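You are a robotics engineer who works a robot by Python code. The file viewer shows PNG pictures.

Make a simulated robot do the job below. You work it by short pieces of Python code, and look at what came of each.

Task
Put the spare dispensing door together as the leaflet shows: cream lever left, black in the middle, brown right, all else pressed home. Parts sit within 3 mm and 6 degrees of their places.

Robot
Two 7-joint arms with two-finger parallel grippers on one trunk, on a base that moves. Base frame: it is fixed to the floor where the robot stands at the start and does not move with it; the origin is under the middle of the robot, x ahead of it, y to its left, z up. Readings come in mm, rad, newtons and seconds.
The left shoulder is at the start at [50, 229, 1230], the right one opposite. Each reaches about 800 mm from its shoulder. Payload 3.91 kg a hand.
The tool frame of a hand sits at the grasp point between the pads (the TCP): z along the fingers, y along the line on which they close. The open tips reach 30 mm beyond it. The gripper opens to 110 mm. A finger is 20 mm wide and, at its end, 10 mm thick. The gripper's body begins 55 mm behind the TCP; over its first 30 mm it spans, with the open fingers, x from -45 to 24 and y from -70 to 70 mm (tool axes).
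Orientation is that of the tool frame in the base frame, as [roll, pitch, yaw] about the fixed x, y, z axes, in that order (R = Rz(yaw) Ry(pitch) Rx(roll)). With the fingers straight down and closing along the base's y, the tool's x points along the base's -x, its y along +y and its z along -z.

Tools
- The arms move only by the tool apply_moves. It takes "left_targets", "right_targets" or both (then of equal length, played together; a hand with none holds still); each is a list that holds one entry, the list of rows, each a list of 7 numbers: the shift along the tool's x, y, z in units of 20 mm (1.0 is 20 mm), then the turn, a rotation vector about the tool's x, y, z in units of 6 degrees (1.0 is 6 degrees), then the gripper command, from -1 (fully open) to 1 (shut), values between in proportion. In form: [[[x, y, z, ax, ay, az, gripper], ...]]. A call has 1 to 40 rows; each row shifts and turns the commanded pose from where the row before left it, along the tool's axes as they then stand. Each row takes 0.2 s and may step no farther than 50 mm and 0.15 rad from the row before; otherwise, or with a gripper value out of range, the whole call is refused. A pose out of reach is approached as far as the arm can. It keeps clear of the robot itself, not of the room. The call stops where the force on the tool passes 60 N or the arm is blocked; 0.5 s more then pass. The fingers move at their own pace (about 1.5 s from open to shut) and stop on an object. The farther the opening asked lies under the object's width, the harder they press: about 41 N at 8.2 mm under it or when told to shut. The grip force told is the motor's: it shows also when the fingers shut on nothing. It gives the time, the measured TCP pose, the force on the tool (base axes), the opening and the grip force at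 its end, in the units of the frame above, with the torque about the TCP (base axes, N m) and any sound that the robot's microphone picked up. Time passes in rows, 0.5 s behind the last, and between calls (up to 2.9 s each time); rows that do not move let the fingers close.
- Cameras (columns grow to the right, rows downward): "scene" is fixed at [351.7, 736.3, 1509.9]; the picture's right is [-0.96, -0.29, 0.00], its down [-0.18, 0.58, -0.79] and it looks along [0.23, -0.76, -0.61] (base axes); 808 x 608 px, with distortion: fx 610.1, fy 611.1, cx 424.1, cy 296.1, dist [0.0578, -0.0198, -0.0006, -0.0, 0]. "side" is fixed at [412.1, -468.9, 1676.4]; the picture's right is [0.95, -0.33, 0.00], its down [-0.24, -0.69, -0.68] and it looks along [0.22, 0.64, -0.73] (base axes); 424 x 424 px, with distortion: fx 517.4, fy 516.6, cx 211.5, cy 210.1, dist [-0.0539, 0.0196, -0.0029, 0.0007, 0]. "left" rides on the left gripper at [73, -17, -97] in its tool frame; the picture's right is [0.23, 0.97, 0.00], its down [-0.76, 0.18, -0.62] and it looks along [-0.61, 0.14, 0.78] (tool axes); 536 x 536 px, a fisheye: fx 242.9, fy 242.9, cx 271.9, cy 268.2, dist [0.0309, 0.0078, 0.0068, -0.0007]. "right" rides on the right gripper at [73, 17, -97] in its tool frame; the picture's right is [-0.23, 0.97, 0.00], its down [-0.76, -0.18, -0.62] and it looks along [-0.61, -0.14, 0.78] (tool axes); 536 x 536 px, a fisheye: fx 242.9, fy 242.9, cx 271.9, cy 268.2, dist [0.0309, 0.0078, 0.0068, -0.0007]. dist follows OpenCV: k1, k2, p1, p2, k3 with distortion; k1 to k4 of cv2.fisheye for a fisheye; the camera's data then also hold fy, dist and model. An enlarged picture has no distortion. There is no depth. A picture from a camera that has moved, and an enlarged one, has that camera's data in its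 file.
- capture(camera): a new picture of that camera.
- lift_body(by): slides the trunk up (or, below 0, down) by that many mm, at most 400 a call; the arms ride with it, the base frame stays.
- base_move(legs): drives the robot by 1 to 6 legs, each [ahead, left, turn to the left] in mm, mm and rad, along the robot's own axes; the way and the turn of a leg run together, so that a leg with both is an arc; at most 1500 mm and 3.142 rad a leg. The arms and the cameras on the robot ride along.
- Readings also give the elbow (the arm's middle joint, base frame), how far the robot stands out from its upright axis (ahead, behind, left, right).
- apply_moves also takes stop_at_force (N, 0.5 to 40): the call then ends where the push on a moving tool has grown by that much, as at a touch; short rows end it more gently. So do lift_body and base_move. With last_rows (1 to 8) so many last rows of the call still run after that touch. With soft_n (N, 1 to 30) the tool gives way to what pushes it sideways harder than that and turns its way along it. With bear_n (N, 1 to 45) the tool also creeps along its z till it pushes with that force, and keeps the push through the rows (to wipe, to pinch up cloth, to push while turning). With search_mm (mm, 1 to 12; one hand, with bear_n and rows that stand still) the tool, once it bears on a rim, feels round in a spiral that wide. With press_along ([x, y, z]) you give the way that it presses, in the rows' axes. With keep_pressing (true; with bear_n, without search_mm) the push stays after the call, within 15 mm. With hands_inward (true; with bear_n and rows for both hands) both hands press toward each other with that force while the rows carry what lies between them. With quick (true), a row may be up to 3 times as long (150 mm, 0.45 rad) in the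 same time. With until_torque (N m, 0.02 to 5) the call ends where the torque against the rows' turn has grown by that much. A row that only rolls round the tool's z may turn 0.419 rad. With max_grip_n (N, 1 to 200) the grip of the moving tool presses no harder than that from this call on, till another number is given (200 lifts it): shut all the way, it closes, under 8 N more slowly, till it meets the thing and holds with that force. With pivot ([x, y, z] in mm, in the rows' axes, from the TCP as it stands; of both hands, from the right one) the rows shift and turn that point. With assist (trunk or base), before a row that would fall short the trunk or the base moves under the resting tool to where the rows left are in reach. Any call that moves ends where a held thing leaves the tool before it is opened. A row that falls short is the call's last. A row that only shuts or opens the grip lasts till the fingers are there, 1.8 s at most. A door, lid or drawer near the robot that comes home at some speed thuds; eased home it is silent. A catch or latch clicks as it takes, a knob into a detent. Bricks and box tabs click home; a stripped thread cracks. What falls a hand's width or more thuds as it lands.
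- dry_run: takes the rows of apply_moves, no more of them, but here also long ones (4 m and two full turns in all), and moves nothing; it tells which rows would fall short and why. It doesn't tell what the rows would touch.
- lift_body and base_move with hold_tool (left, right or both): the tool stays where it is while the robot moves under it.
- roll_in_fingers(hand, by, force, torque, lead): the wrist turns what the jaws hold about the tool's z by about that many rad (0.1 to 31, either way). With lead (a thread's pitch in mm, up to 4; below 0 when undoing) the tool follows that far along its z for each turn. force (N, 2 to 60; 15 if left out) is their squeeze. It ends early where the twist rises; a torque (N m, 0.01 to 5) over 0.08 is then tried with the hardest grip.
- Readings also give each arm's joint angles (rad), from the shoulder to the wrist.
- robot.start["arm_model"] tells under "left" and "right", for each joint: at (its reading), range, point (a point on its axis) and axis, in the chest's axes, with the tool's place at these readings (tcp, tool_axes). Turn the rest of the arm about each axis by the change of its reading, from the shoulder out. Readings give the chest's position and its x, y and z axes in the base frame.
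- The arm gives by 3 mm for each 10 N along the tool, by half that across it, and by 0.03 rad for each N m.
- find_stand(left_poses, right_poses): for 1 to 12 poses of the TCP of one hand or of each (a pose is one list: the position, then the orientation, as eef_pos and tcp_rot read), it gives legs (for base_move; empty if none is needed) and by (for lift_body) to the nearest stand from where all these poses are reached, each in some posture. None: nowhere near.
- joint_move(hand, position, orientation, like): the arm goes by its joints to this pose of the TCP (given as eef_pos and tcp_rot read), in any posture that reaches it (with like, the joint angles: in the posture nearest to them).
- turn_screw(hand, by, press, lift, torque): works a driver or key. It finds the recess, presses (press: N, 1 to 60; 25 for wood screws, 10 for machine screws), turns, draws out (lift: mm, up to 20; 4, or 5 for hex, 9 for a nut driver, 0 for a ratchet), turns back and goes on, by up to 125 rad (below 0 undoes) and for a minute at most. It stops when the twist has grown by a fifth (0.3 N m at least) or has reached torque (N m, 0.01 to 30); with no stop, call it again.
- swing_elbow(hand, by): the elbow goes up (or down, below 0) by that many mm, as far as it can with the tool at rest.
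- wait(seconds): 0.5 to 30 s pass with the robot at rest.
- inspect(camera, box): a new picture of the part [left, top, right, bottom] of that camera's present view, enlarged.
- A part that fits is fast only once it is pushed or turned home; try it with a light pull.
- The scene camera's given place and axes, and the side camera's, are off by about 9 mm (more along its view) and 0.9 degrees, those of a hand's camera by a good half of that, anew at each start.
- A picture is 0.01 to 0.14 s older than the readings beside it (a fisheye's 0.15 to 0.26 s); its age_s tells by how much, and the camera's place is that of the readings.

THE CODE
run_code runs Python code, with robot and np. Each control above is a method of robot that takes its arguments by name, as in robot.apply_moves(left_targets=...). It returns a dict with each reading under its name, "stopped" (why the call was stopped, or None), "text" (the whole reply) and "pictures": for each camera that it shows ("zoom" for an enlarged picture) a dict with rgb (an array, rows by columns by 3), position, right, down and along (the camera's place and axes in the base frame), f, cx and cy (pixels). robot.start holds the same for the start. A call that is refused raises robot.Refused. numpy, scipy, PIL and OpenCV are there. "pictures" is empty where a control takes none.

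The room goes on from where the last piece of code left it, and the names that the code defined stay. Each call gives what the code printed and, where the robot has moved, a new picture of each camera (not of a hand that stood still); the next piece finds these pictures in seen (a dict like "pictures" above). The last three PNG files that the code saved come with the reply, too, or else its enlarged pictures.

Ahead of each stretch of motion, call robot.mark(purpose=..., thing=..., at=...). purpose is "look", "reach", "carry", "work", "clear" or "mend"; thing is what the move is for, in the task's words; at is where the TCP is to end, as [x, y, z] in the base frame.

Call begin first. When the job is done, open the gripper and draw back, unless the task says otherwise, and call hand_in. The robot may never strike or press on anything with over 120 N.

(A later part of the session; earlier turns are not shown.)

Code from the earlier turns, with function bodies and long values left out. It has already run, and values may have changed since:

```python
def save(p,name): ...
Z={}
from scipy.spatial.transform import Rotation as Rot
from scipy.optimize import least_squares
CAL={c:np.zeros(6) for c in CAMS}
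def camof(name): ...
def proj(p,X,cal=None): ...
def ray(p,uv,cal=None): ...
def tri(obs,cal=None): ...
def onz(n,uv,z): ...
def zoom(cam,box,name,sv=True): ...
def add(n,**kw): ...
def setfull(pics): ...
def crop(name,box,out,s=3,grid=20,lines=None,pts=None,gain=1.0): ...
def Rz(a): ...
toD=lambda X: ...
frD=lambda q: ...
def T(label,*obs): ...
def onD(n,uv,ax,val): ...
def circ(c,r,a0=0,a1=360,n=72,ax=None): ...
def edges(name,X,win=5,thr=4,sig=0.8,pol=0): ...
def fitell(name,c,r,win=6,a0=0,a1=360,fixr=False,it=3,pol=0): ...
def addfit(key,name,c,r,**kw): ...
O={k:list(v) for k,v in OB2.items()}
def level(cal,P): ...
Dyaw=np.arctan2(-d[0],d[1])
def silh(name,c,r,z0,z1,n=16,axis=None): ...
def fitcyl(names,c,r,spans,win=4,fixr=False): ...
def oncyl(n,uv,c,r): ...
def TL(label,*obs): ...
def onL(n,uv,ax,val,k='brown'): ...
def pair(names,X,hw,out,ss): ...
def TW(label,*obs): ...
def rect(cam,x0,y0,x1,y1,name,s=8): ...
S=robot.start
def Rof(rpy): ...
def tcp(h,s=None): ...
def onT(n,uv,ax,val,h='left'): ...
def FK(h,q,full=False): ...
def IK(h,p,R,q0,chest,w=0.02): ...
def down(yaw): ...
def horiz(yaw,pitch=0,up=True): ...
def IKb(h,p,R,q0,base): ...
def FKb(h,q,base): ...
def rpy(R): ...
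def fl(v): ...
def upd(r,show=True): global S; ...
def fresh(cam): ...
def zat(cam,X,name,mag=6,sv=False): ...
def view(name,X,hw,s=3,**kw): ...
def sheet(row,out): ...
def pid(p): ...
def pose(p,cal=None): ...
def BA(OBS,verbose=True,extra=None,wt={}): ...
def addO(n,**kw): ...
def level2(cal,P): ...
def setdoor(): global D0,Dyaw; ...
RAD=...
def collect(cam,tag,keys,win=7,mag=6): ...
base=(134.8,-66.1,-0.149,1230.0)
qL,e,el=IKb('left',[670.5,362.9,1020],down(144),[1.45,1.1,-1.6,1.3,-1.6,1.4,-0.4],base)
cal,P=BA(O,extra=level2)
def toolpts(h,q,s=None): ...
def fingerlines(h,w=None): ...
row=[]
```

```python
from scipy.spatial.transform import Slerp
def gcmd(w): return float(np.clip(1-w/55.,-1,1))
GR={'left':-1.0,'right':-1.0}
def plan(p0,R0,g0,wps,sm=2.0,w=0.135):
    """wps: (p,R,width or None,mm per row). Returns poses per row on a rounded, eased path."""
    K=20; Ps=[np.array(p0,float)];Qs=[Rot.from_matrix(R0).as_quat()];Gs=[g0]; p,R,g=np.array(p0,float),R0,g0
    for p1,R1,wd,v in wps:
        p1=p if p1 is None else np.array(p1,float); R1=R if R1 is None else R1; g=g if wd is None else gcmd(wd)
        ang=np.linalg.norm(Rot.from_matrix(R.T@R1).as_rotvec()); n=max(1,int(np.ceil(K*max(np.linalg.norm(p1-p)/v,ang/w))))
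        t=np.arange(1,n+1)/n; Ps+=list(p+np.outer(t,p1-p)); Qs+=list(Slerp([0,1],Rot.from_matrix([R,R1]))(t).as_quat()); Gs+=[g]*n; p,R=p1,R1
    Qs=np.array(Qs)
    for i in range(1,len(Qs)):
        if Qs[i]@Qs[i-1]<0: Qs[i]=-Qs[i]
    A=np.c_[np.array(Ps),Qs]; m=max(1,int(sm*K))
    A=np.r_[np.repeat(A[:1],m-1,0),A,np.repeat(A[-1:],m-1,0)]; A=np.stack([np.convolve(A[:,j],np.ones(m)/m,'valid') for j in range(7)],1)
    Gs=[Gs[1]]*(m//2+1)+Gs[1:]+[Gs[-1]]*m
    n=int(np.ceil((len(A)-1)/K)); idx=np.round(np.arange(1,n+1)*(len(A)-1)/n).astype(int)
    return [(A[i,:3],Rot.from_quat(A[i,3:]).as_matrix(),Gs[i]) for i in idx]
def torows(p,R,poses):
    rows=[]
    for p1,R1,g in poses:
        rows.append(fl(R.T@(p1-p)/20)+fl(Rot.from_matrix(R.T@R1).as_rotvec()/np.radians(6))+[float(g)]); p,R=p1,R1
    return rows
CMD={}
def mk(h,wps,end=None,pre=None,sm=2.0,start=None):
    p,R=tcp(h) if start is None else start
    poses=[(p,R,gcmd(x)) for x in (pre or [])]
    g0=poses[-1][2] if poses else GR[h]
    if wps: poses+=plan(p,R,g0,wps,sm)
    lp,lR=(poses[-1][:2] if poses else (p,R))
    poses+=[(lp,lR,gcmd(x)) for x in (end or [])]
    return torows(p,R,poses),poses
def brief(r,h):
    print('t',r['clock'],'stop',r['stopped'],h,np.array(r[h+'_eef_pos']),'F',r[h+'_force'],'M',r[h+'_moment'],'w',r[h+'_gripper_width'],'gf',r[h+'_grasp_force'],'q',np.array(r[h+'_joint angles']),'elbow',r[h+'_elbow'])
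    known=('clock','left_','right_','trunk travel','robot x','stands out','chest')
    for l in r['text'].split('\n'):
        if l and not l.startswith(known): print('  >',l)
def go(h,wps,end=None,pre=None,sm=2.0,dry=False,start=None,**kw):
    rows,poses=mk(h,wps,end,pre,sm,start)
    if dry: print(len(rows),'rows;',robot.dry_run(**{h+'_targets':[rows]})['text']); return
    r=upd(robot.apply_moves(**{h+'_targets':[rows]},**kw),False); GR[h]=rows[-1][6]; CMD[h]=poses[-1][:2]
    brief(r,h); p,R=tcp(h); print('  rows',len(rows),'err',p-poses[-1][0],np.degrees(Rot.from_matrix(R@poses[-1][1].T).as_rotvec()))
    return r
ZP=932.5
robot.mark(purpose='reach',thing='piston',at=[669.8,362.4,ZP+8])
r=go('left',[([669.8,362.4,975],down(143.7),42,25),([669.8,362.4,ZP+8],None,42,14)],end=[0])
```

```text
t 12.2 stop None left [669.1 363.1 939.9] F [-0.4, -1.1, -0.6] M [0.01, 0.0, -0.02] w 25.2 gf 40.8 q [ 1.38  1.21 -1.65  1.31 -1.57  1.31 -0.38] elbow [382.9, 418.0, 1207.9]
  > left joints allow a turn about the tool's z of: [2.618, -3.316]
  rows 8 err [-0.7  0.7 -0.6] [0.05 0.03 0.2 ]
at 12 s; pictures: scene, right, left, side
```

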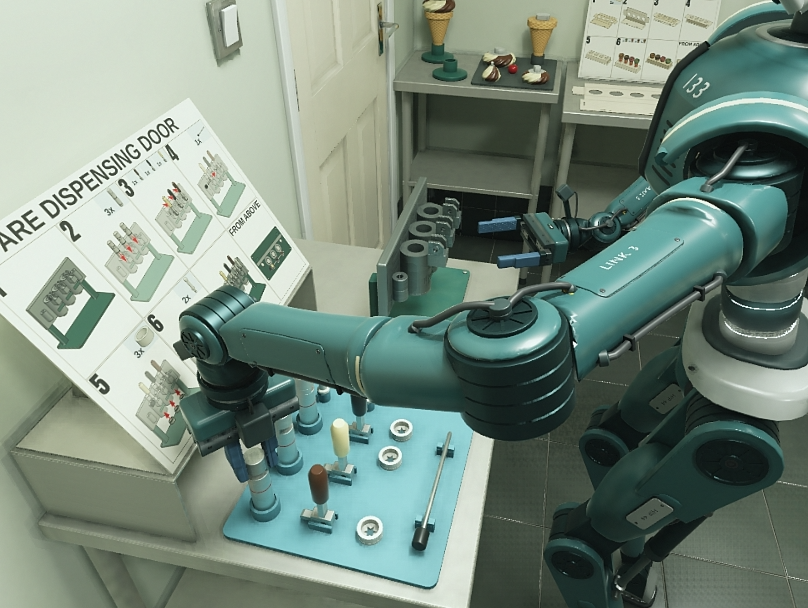

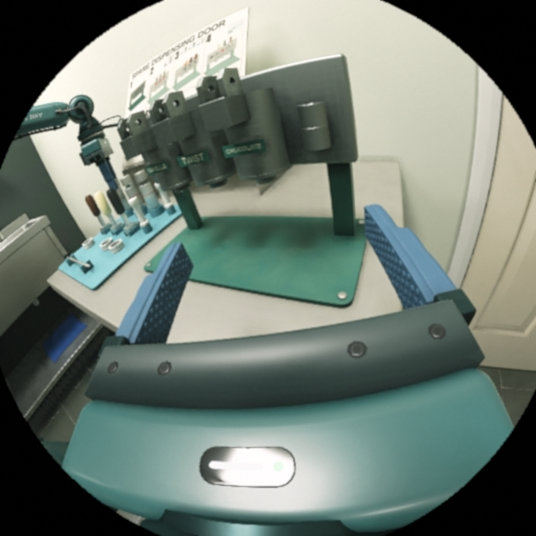

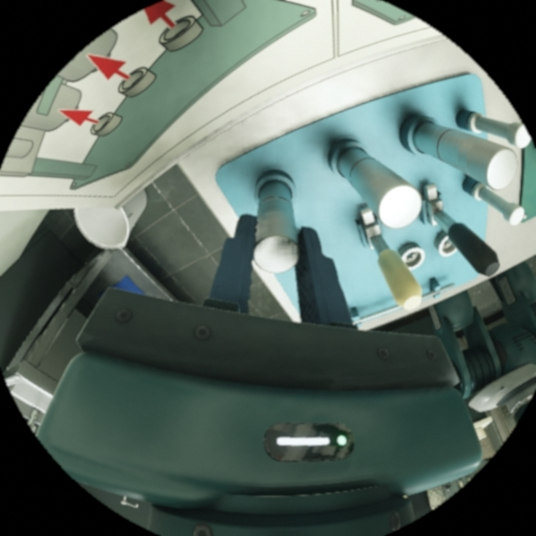

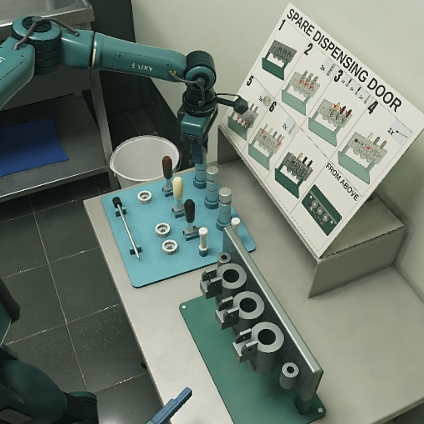

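```python
p0,R0=tcp('left'); GRIPA=(p0,R0)
yawP=143.9+(180+np.degrees(Dyaw)-123.3); print(yawP)
b=P['bR']; LP=112.0-0.6
robot.mark(purpose='carry',thing='piston',at=[b[0],b[1],b[2]+41])
r=go('left',[(p0+[0,0,28],None,None,16),([668,360,1062],down(160),None,38),([635,150,1150],down(190),None,44),([b[0],b[1],1150],down(yawP),None,44),([b[0],b[1],b[2]+LP+8],None,None,14)])
```

```text
205.75996408478483
t 17.3 stop None left [ 606.  -140.8 1120.4] F [0.3, -0.4, -2.8] M [0.02, 0.04, -0.03] w 25.2 gf 40.8 q [ 1.71  0.18 -1.52  1.39 -1.45  1.67  1.81] elbow [522.8, 144.7, 1278.7]
  > left joints allow a turn about the tool's z of: [4.712, -1.222]
  rows 21 err [-1.05  0.53  0.73] [ 0.16  0.14 -0.26]
at 17 s; pictures: scene, right, left, side
```

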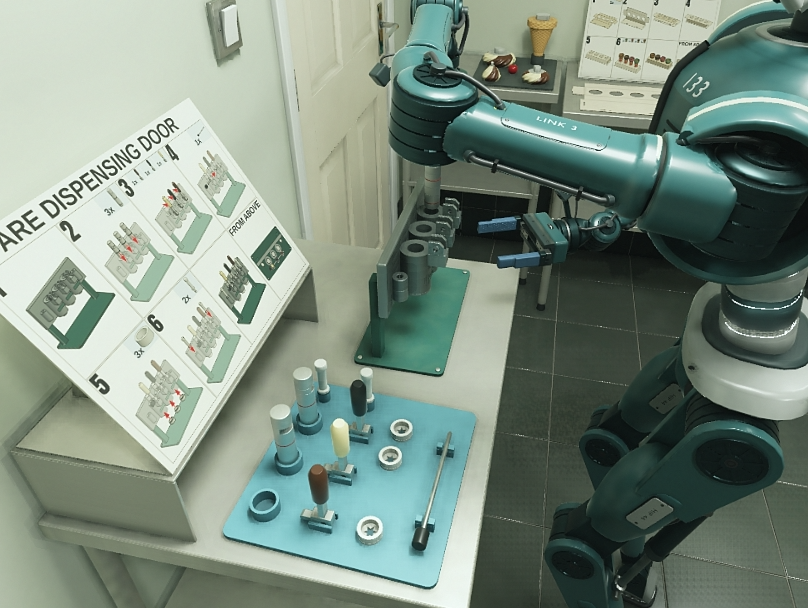

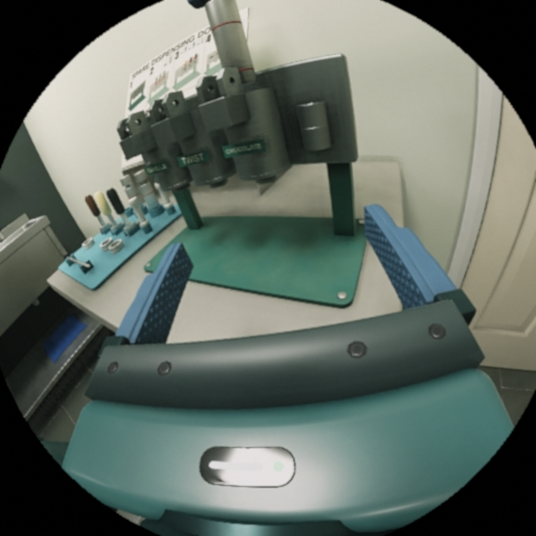

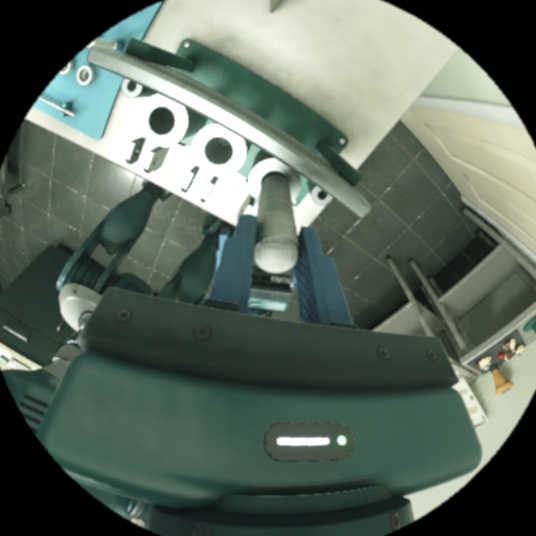

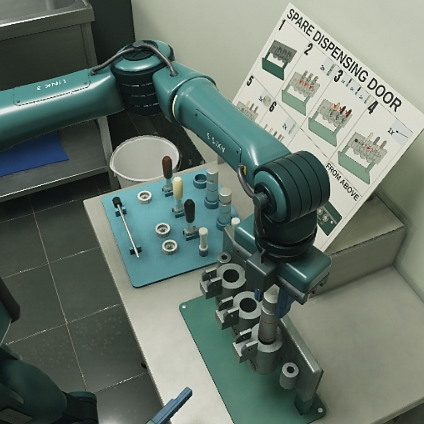

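```python
def silA(name,c,ax,r,t0,t1,n=16):
    """silhouette lines of a cylinder through c with unit axis ax"""
    o,_=pose(Z[name]); ax=np.asarray(ax,float)/np.linalg.norm(ax); d=o-c; d=d-ax*(d@ax); D=np.linalg.norm(d); e1=d/D; e2=np.cross(ax,e1); b=np.arccos(min(r/D,1))
    return [c+r*(np.cos(b)*e1+s*np.sin(b)*e2)+np.outer(np.linspace(t0,t1,n),ax) for s in(1,-1)]
def fitaxis(views,c,r,win=8,tilt=True,F=None,fixr=False):
    """views: list of (name,[spans],sides). F: frame whose 3rd column is the nominal axis."""
    F=np.eye(3) if F is None else F; c=np.array(c,float); x=np.array([0,0,0,0,r],float)
    geo=lambda x:(c+F@[x[0],x[1],0],F@[x[2],x[3],1],r if fixr else x[4])
    for it in range(4):
        D=[]
        for n,spans,*sd in views:
            for sp in spans:
                for j,L in enumerate(silA(n,*geo(x),*sp)):
                    if sd and j not in sd[0]: continue
                    I,E,N=edges(n,L,[win,win*.6,3,2][it],thr=2.5)
                    if len(I)>2: D.append((n,sp,j,I,E,N))
        res=lambda x:[((proj(Z[n],silA(n,*geo(x),*sp)[j])[I]-E)*N).sum(1) for n,sp,j,I,E,N in D]
        f=lambda x:np.r_[np.concatenate(res(x)),x[2:4]*(20 if tilt else 1e5),(x[4]-r)*2]
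        x=least_squares(f,x,loss='cauchy',f_scale=0.5,x_scale=[1,1,.02,.02,1]).x
    print('  fit',x[:2],'lean deg',np.degrees(x[2:4]),'r',round(x[4],2),[(d[0][-5:],d[2],len(e),round(float(np.median(e)),1)) for d,e in zip(D,res(x))])
    return geo(x)
def shots(tag,X,cams=('scene','side')):
    for c in cams: zat(c,X,f'{tag}_{c}')
    return [f'{tag}_{c}' for c in cams]
b=P['bR']; N=shots('i1',b+[0,0,30],('scene','side','right','left'))
c,ax,rr=fitaxis([('i1_scene',[(5,50)]),('i1_side',[(8,60)])],b+[0,0,8],12.95)
def show_p(N,b,c,ax,rr,out='o1',span=(0,80)):
    sheet([view(n,b+[0,0,25],hw,s=s,lines=[circ(b,13.3),circ(b,25)]+silA(n,c,ax,rr,*span),gain=1.3,grid=0) for n,hw,s in zip(N,[(110,150),(95,130),(220,260),(150,150)],[2,2.3,1.15,2])],out)
show_p(N,b,c,ax,rr)
```

```text
fit [-1.19 -1.05] lean deg [ 0.19 -0.08] r 13.03 [('scene', 0, 16, 0.1), ('scene', 1, 14, -0.1), ('_side', 0, 13, -0.1), ('_side', 1, 16, 0.0)]
at 17 s; pictures: o1.png
```

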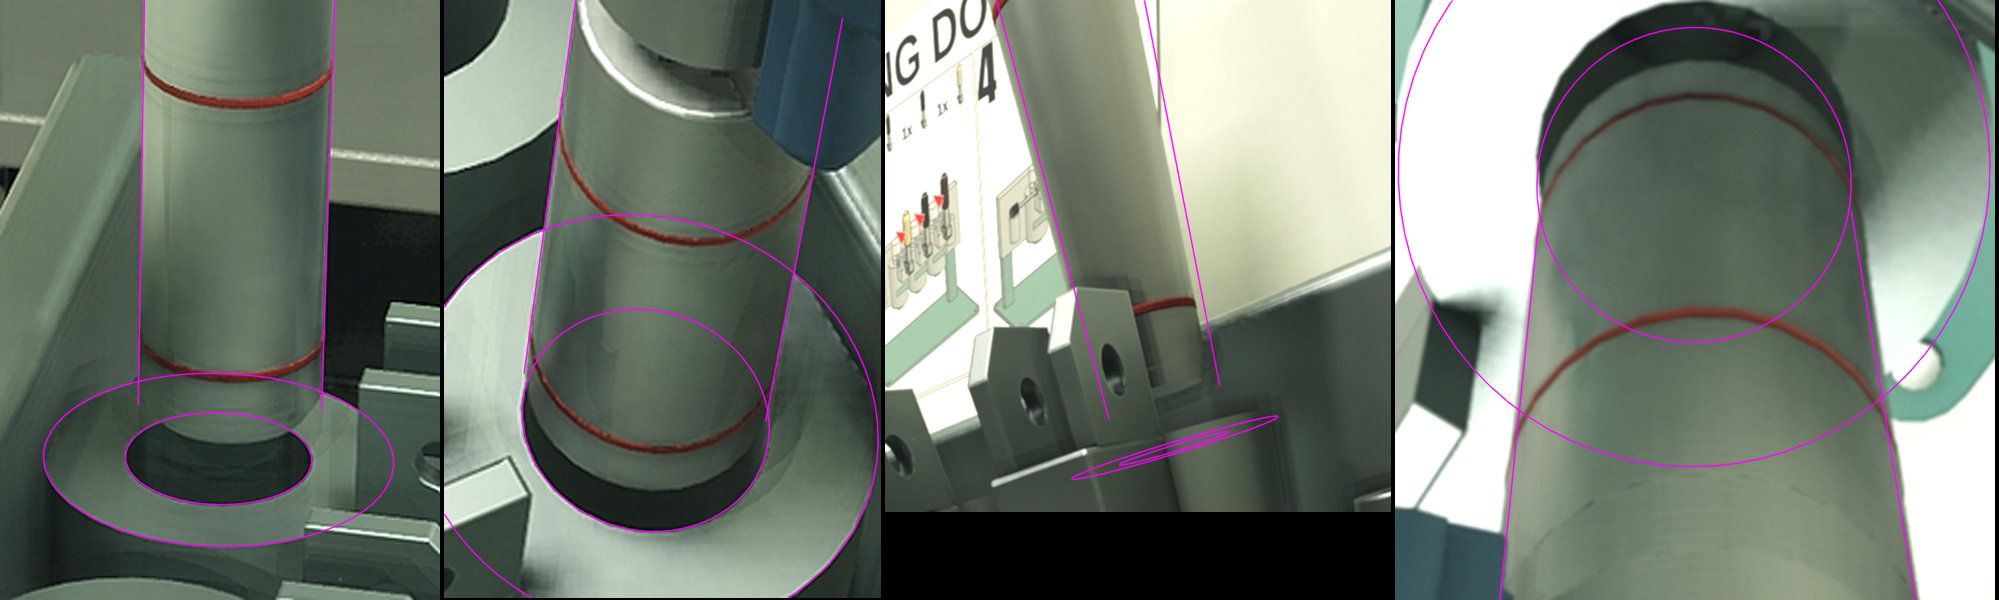

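```python
p0,R0=tcp('left'); q=p0+[1.2,1.05,0]
robot.mark(purpose='work',thing='piston',at=[q[0],q[1],1041])
r=go('left',[(q+[0,0,-4],None,None,4),([q[0],q[1],1036],None,None,5)],sm=1,stop_at_force=25,soft_n=6)
```

```text
t 21.4 stop None left [ 607.6 -141.5 1039.5] F [-0.5, 0.6, 5.8] M [0.1, 0.11, 0.01] w 25.2 gf 40.7 q [ 1.58  0.2  -1.6   1.42 -1.55  1.55  1.81] elbow [527.4, 146.5, 1237.9]
  > left joints allow a turn about the tool's z of: [4.712, -1.047]
  rows 19 err [ 0.4  -1.75  3.5 ] [ 0.05 -0.1  -0.  ]
at 21 s; pictures: scene, right, left, side
```

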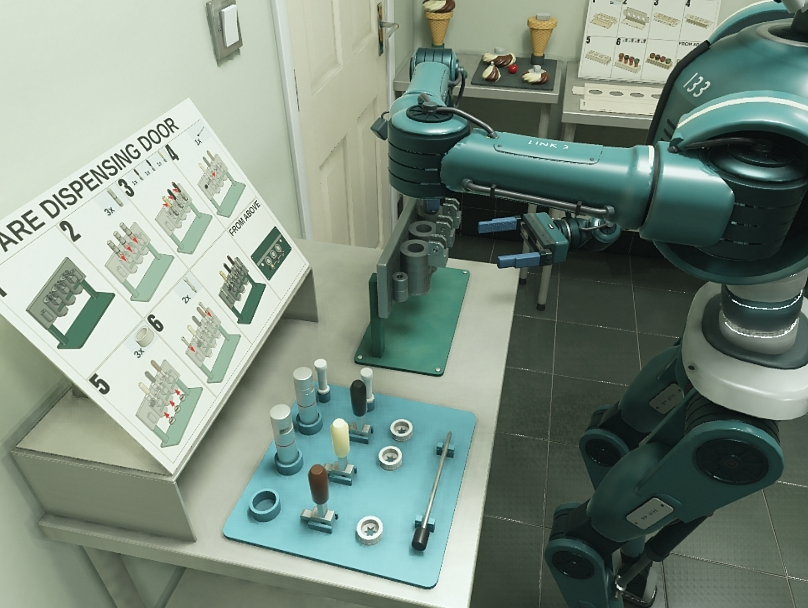

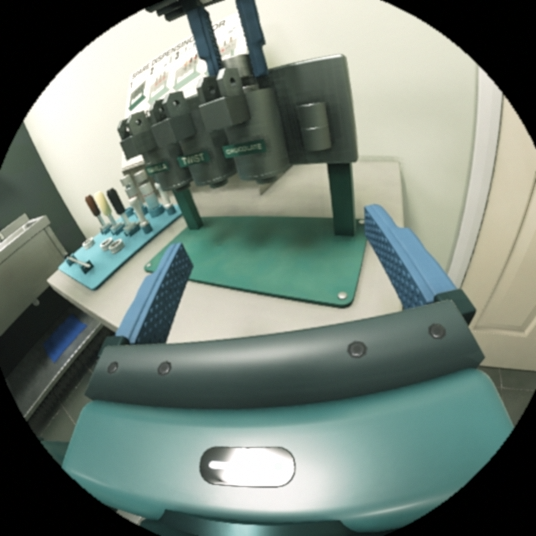

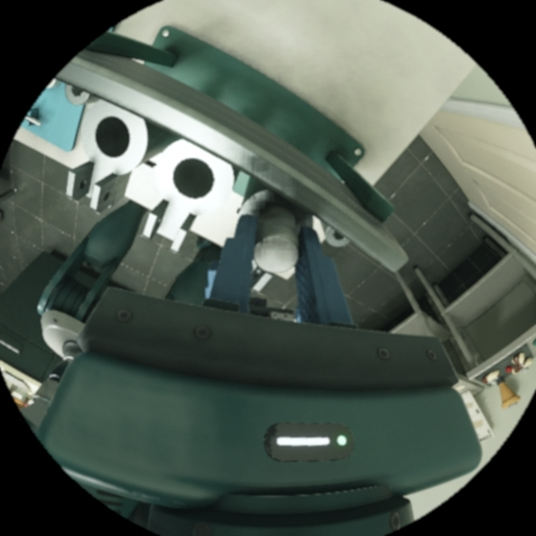

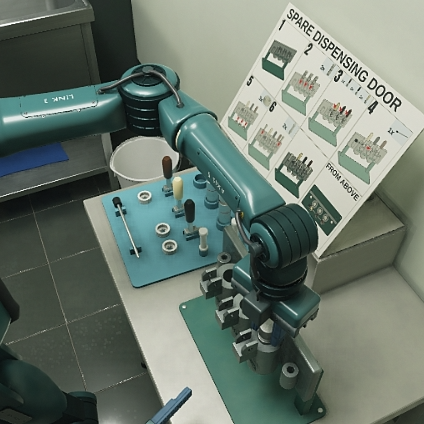

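```python
N=shots('i2',b+[0,0,15],('scene','side','right'))
def pistonlines(b,top,notch=None):
    a=180+np.degrees(Dyaw) if notch is None else notch; c=lambda z:[b[0],b[1],z]
    e=lambda s:np.array([[b[0]+12.95*np.cos(np.radians(a+s*81)),b[1]+12.95*np.sin(np.radians(a+s*81)),z] for z in(top-18.7,top-27.6)])
    return [circ(c(top-1),12.95),circ(c(top-18.7),12.95,a-81,a+81),circ(c(top-27.6),12.95,a-81,a+81),e(1),e(-1)]
sheet([view(n,b+[0,0,15],hw,s=s,lines=[circ(b,13.3)]+pistonlines(b,b[2]+33),gain=1.5,grid=20) for n,hw,s in zip(N,[(110,110),(95,95),(220,220)],[3,3.4,1.5])],'o1')
sheet([view(n,b+[0,0,15],hw,s=s,gain=1.5,grid=20) for n,hw,s in zip(N,[(110,110),(95,95),(220,220)],[3,3.4,1.5])],'o2')
```

```text
at 21 s; pictures: o1.png, o2.png
```

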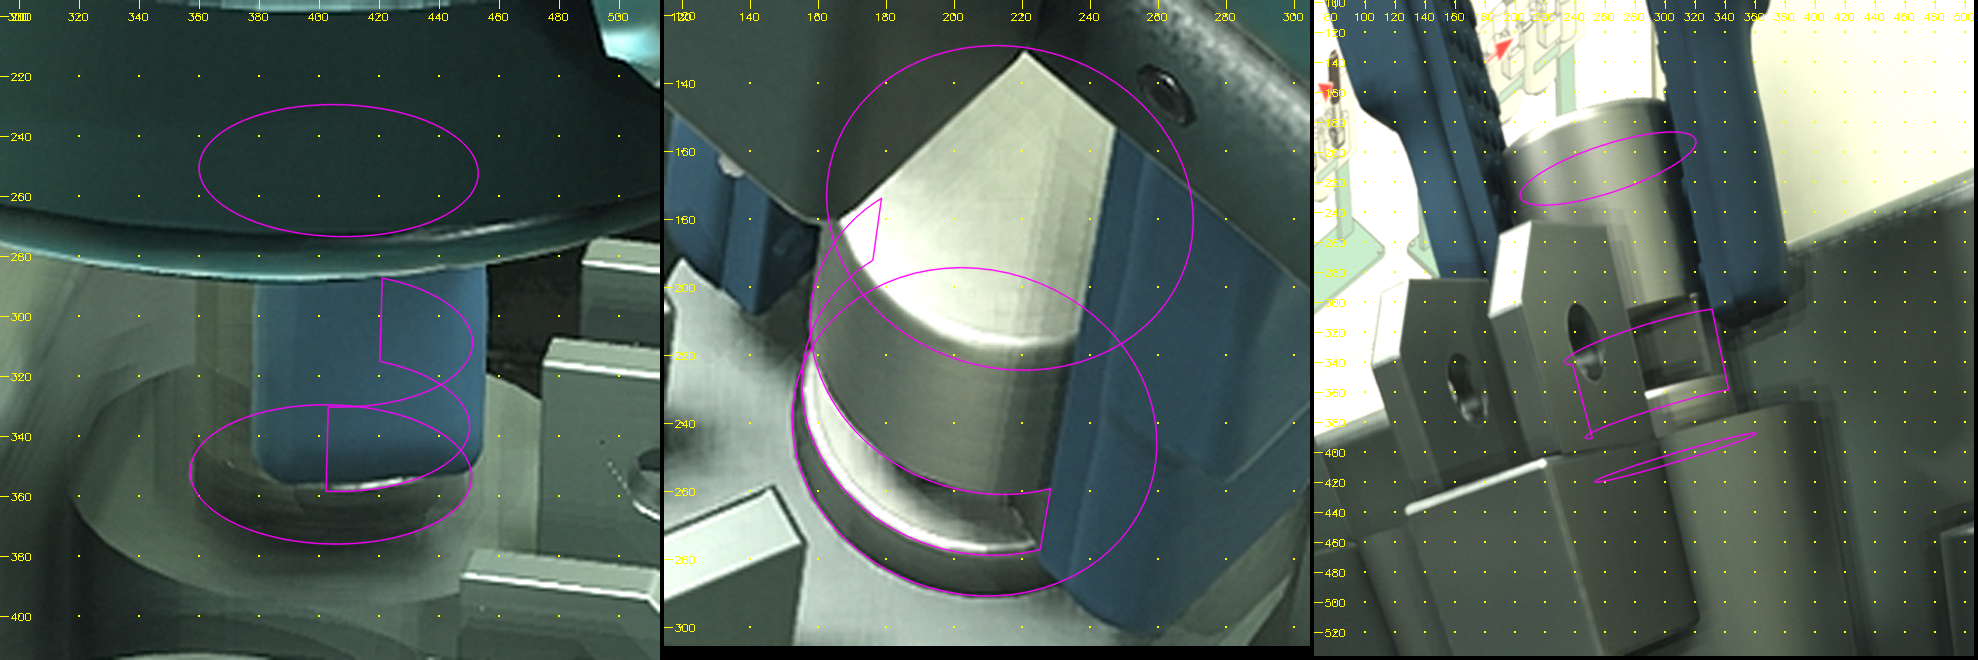

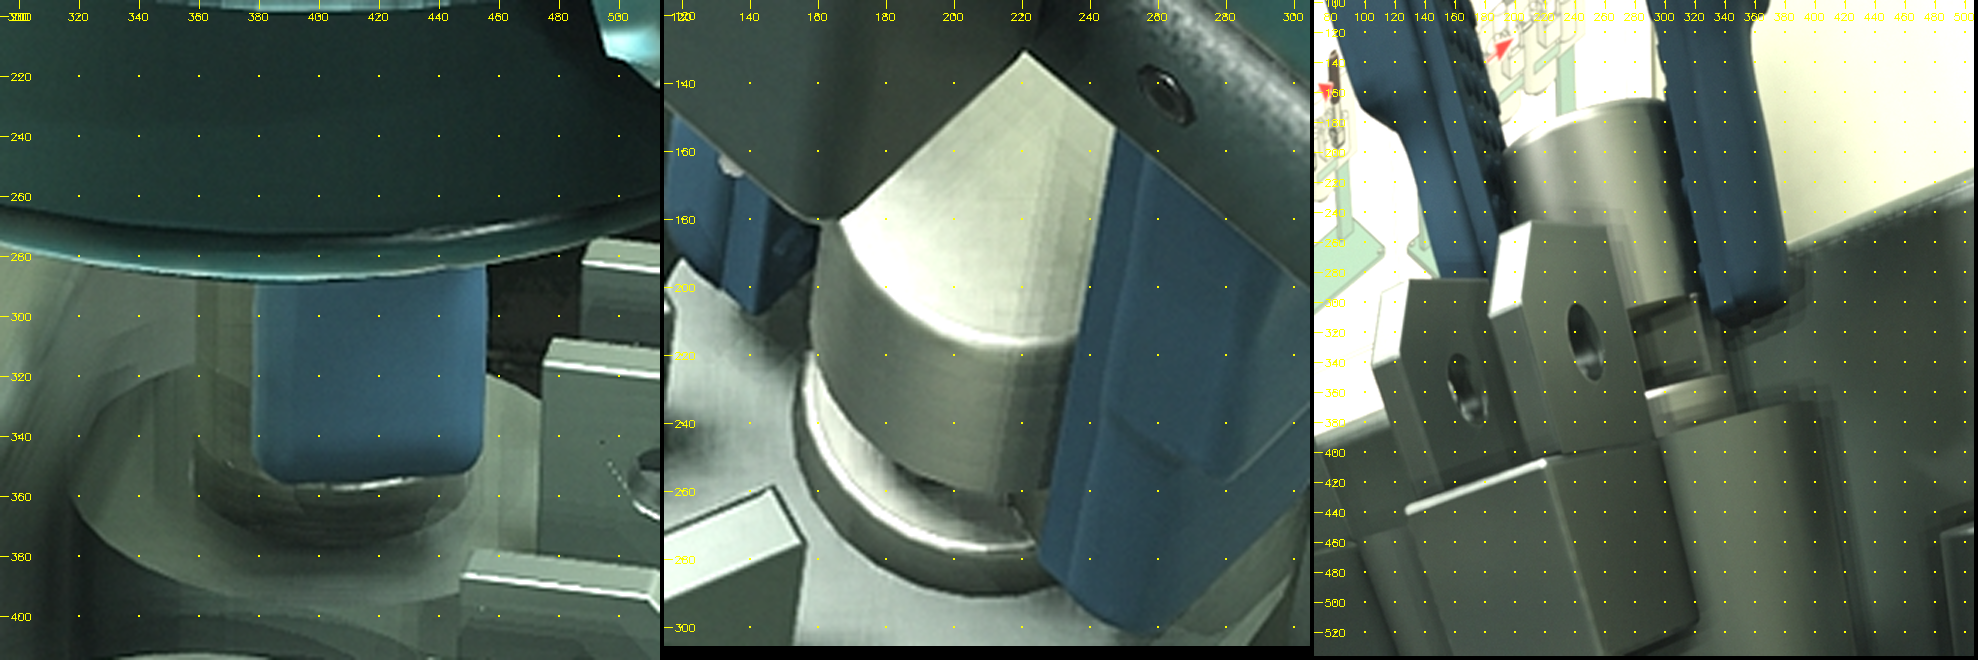

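```python
p0,R0=tcp('left')
r=go('left',[(p0+[0,0,-4.5],None,None,3)],sm=1,stop_at_force=18)
```

```text
t 22.3 stop None left [ 607.4 -141.4 1039.5] F [-0.3, 0.2, 13.7] M [0.07, 0.03, 0.01] w 25.3 gf 41.6 q [ 1.58  0.2  -1.6   1.42 -1.56  1.54  1.81] elbow [527.4, 146.5, 1237.9]
  > left joints allow a turn about the tool's z of: [4.712, -1.047]
  rows 3 err [-0.2  0.1  4.5] [-0.4  -0.25 -0.06]
at 22 s; pictures: scene, right, side
```

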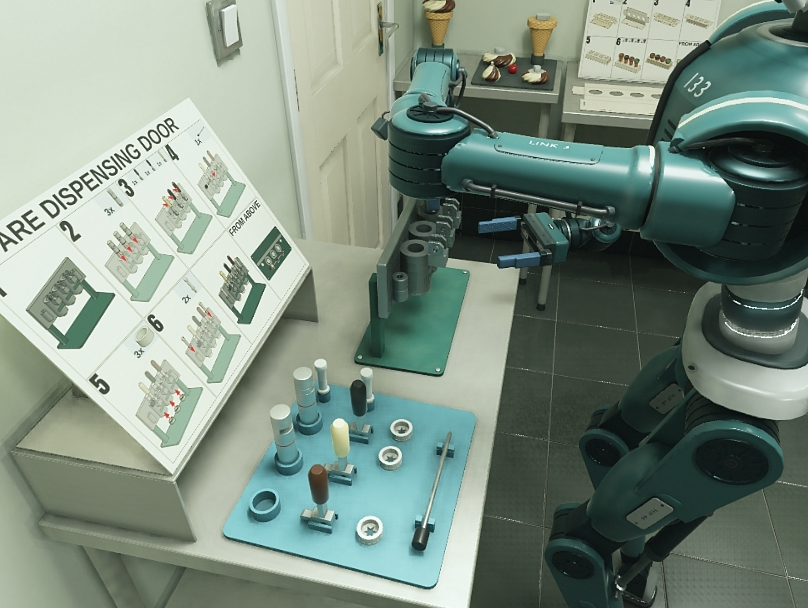

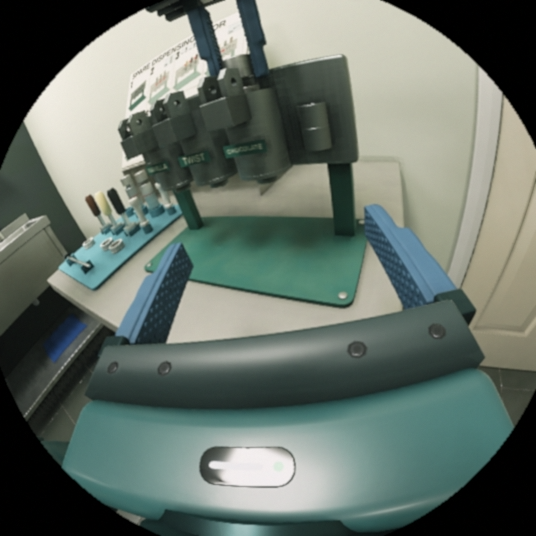

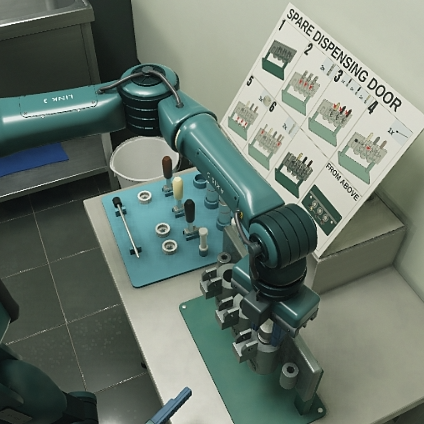

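```python
ZP=933.0
p0,R0=tcp('left')
robot.mark(purpose='clear',thing='piston',at=fl(p0+[0,0,45]))
r=go('left',[(p0+[0,0,45],None,None,22)],pre=[40],sm=1.5)
k=np.array([673.3,292.2,ZP+8])
robot.mark(purpose='reach',thing='piston',at=fl(k))
r=go('left',[([640,90,1085],down(192),42,44),(k+[0,0,55],down(183.3),None,44),(k,None,None,18)],end=[0])
```

```text
t 25.0 stop None left [ 606.7 -140.4 1078.5] F [1.1, 0.9, -0.6] M [-0.02, 0.02, 0.01] w 40.3 gf 0.1 q [ 1.64  0.2  -1.56  1.42 -1.51  1.6   1.81] elbow [527.3, 147.3, 1256.8]
  > left joints allow a turn about the tool's z of: [4.712, -1.222]
  rows 5 err [-0.7  1.  -6. ] [-0.05  0.1  -0.  ]
t 29.2 stop None left [671.7 293.7 940.7] F [0.4, -0.2, 0.5] M [-0.05, -0.01, 0.0] w 25.4 gf 40.7 q [ 1.35  1.13 -1.61  1.43 -1.63  1.33  0.52] elbow [404.9, 400.9, 1205.1]
  > left joints allow a turn about the tool's z of: [3.491, -2.443]
  rows 17 err [-1.6  1.5 -0.3] [0.19 0.3  0.37]
at 29 s; pictures: scene, right, left, side
```

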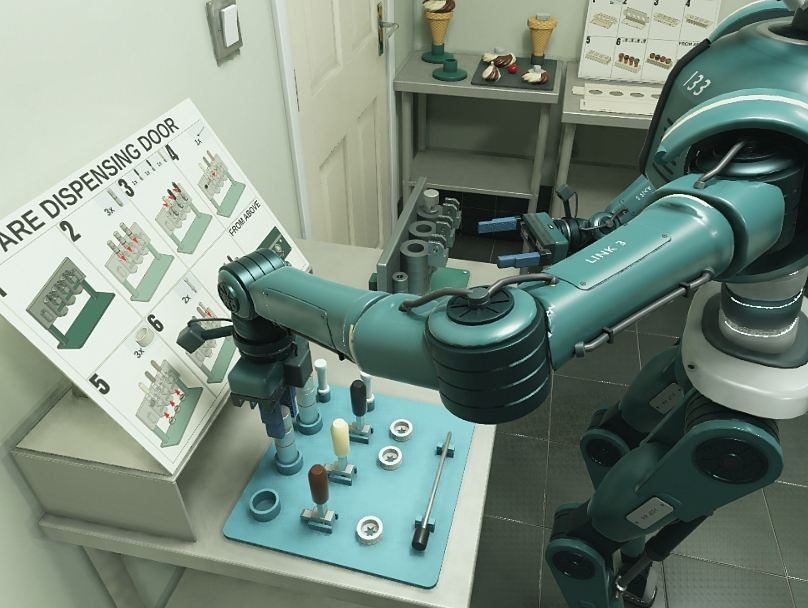

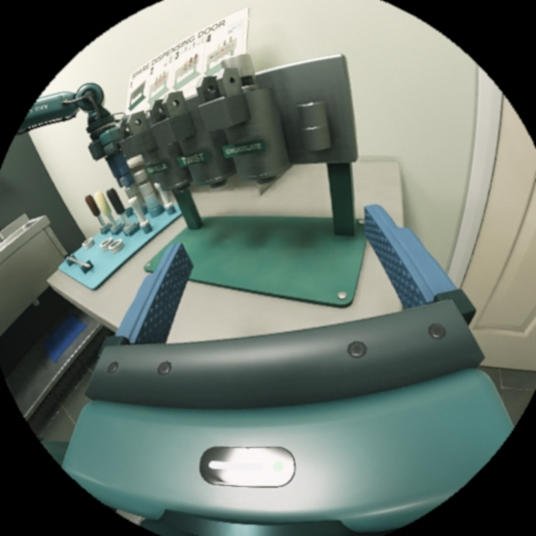

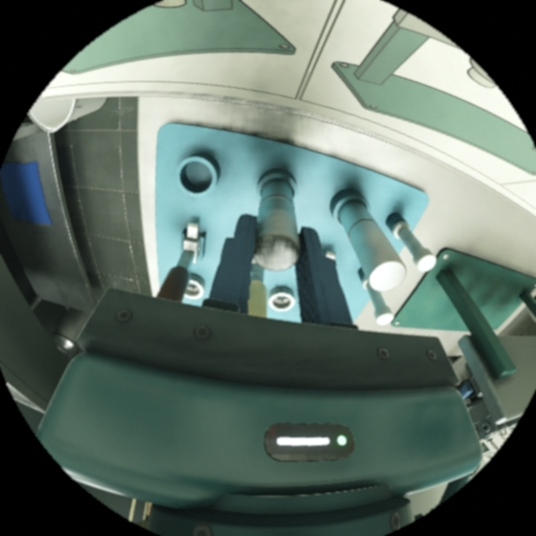

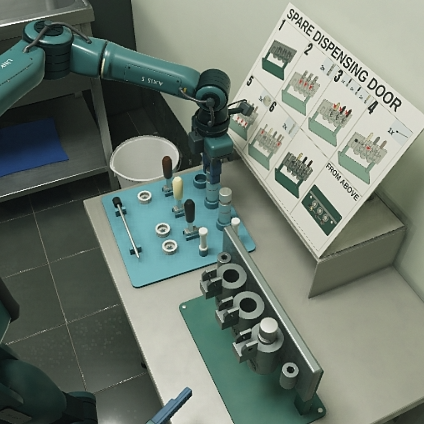

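```python
p0,R0=tcp('left'); y0=np.degrees(np.arctan2(-R0[1,0],-R0[0,0]))%360
yawP=y0+(180+np.degrees(Dyaw)-183.4); print(y0,yawP)
b=P['bM']; off=np.array([673.3-p0[0],0,0]); t=b-off+[0.5,0,0]
robot.mark(purpose='carry',thing='piston',at=[t[0],t[1],1040])
r=go('left',[(p0+[0,0,28],None,None,16),([670,290,1062],None,None,38),([635,130,1150],down(yawP),None,44),([t[0],t[1],1150],None,None,44),([t[0],t[1],1119],None,None,14)])
N=shots('j1',b+[0,0,30],('scene','side','right','left'))
c,ax,rr=fitaxis([('j1_scene',[(5,40)]),('j1_side',[(8,60)])],b+[0,0,8],12.95)
show_p(N,b,c,ax,rr)
```

```text
183.66692988883727 185.42689397362207
t 33.1 stop None left [ 598.2  -82.5 1118.6] F [0.0, 0.3, -3.5] M [0.02, 0.01, -0.01] w 25.4 gf 40.5 q [ 1.71  0.38 -1.52  1.6  -1.44  1.67  1.47] elbow [520.1, 207.2, 1274.0]
  > left joints allow a turn about the tool's z of: [4.363, -1.571]
  rows 18 err [-2.32 -1.05 -0.4 ] [ 0.06 -0.22  0.02]
  fit [-0.98 -2.34] lean deg [-0.38  0.59] r 13.01 [('scene', 0, 14, 0.1), ('scene', 1, 12, -0.1), ('_side', 0, 14, -0.1), ('_side', 1, 16, 0.1)]
at 33 s; pictures: scene, right, left, side, o1.png
```

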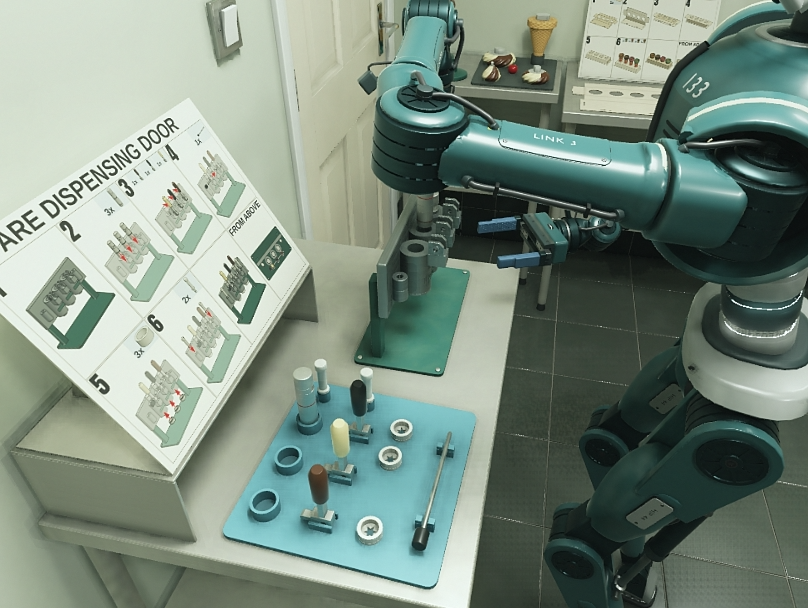

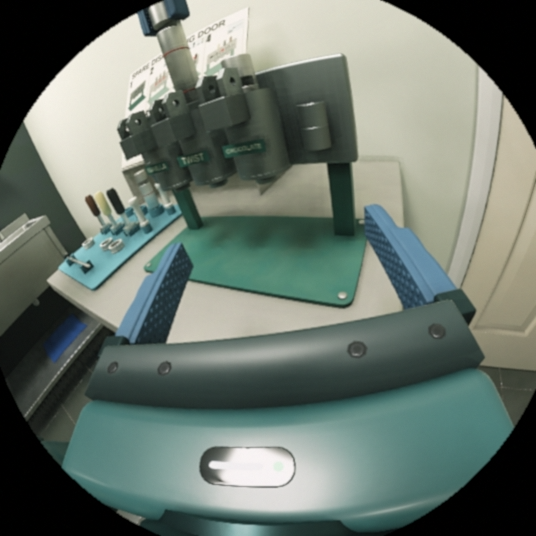

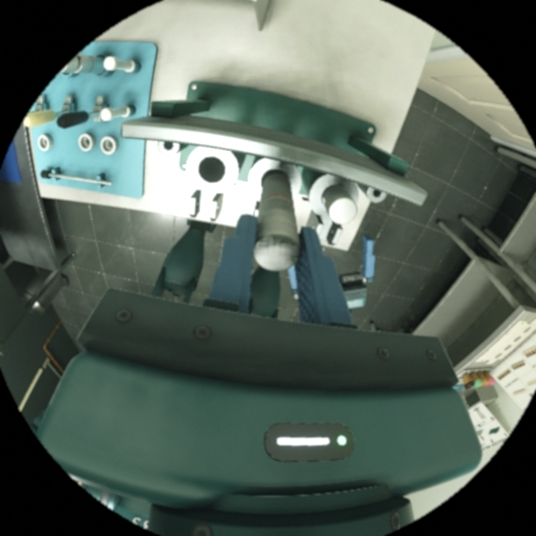

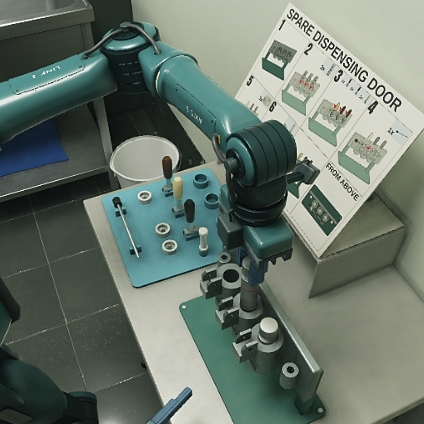

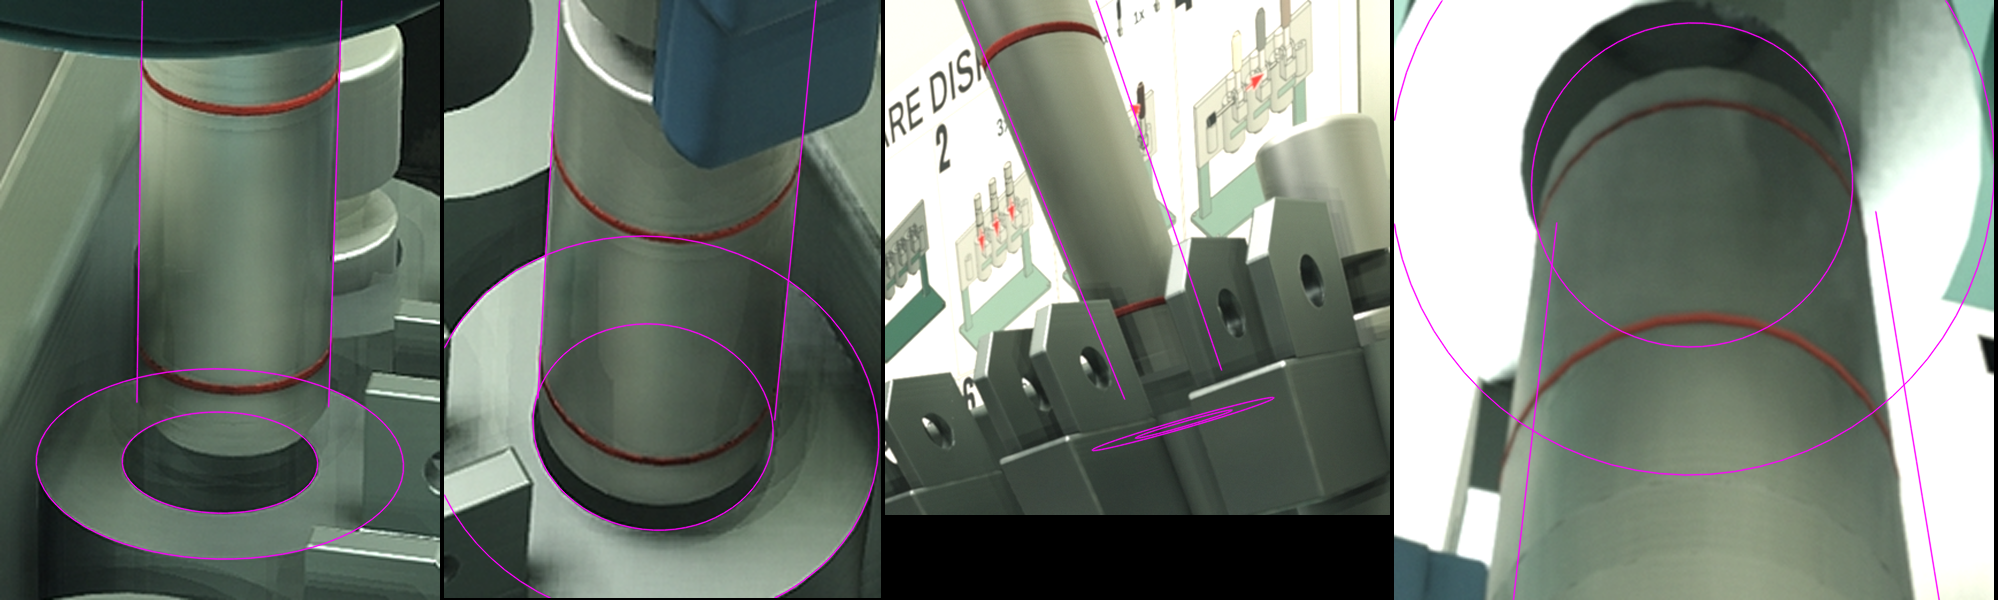

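```python
p0,R0=tcp('left'); q=p0+[1.1,1.9,0]
robot.mark(purpose='work',thing='piston',at=[q[0],q[1],1040])
r=go('left',[(q+[0,0,-3],None,None,4),([q[0],q[1],1034],None,None,5)],sm=1,stop_at_force=25,soft_n=6)
N=shots('j2',b+[0,0,15],('scene','side','right'))
sheet([view(n,b+[0,0,15],hw,s=s,lines=[circ(b,13.3)]+pistonlines(b,b[2]+33.1),gain=1.5,grid=0) for n,hw,s in zip(N,[(110,110),(95,95),(220,220)],[2.4,2.7,1.2])],'o1')
```

```text
t 37.4 stop None left [ 601.   -80.7 1042.9] F [0.4, 0.1, 11.0] M [0.13, -0.08, -0.01] w 25.6 gf 40.5 q [ 1.58  0.39 -1.6   1.63 -1.57  1.55  1.48] elbow [523.5, 208.6, 1239.2]
  > left joints allow a turn about the tool's z of: [4.363, -1.396]
  rows 19 err [ 1.7 -0.1  8.9] [ 0.08 -0.22 -0.11]
at 37 s; pictures: scene, right, left, side, o1.png
```

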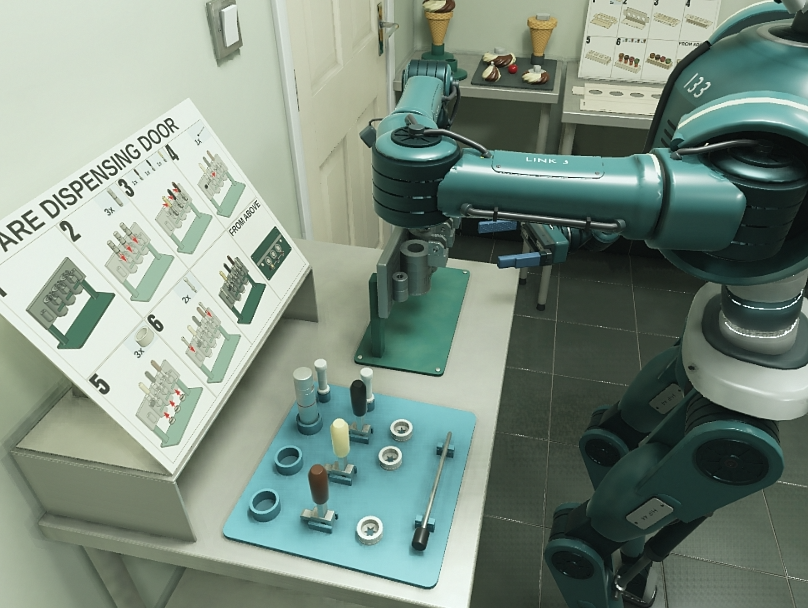

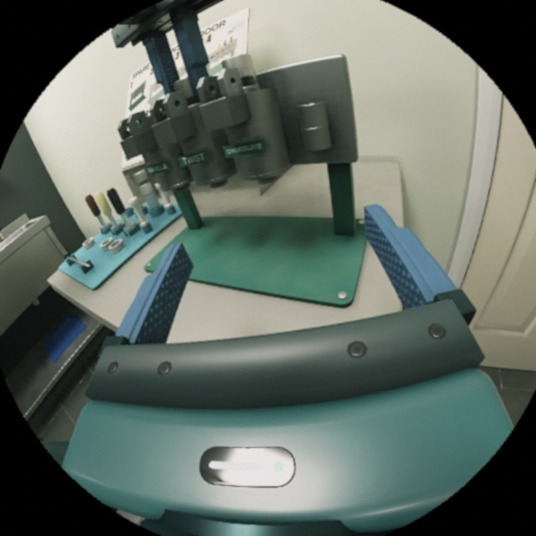

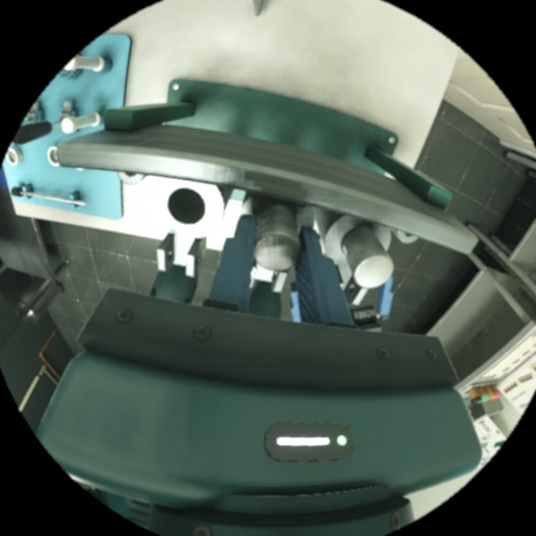

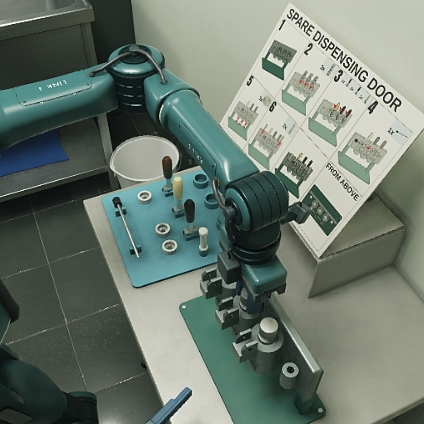

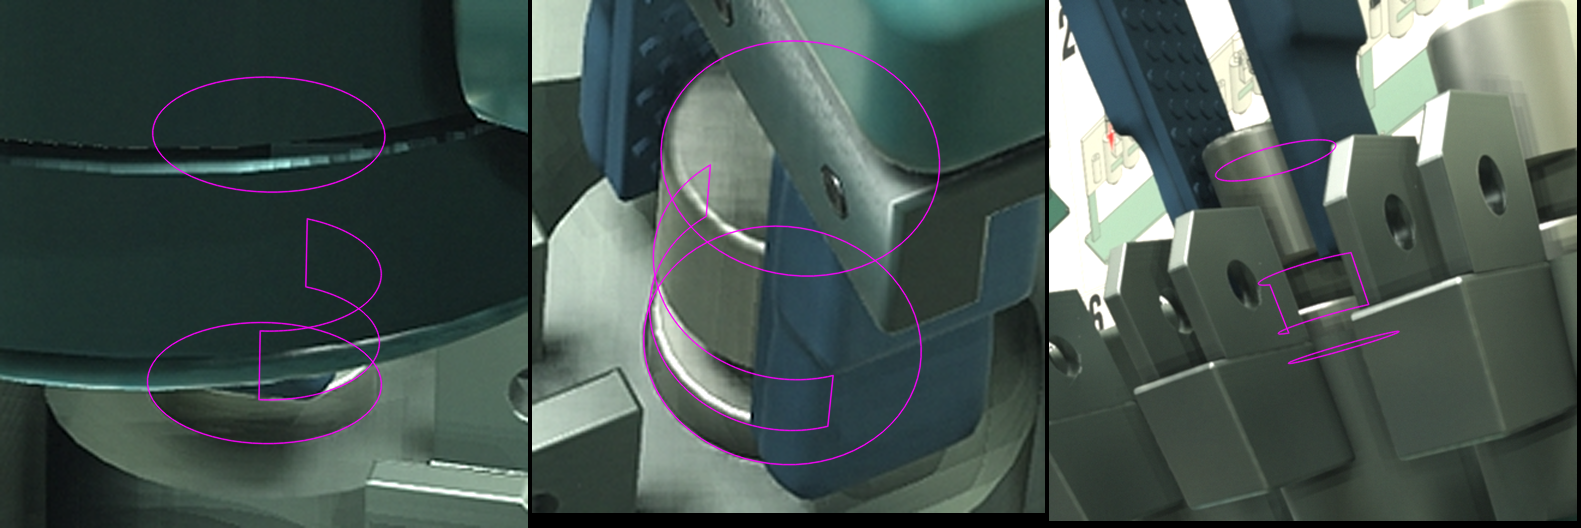

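```python
p0,R0=tcp('left')
r=go('left',[(p0+[0,0,-5],None,None,3)],sm=1,stop_at_force=20)
N=shots('j3',b+[0,0,15],('scene','side','right'))
sheet([view(n,b+[0,0,15],hw,s=s,lines=[circ(b,13.3)]+pistonlines(b,b[2]+33.1),gain=1.5,grid=0) for n,hw,s in zip(N,[(110,110),(95,95),(220,220)],[2.4,2.7,1.2])],'o1')
```

```text
t 38.2 stop None left [ 601.   -80.9 1042.8] F [1.3, 1.2, 20.1] M [0.16, 0.02, 0.0] w 25.6 gf 41.6 q [ 1.58  0.39 -1.6   1.63 -1.57  1.55  1.48] elbow [522.0, 207.2, 1235.8]
  > left joints allow a turn about the tool's z of: [4.363, -1.396]
  rows 3 err [ 0.  -0.2  4.9] [-0.15 -0.36  0.06]
at 38 s; pictures: scene, right, side, o1.png
```

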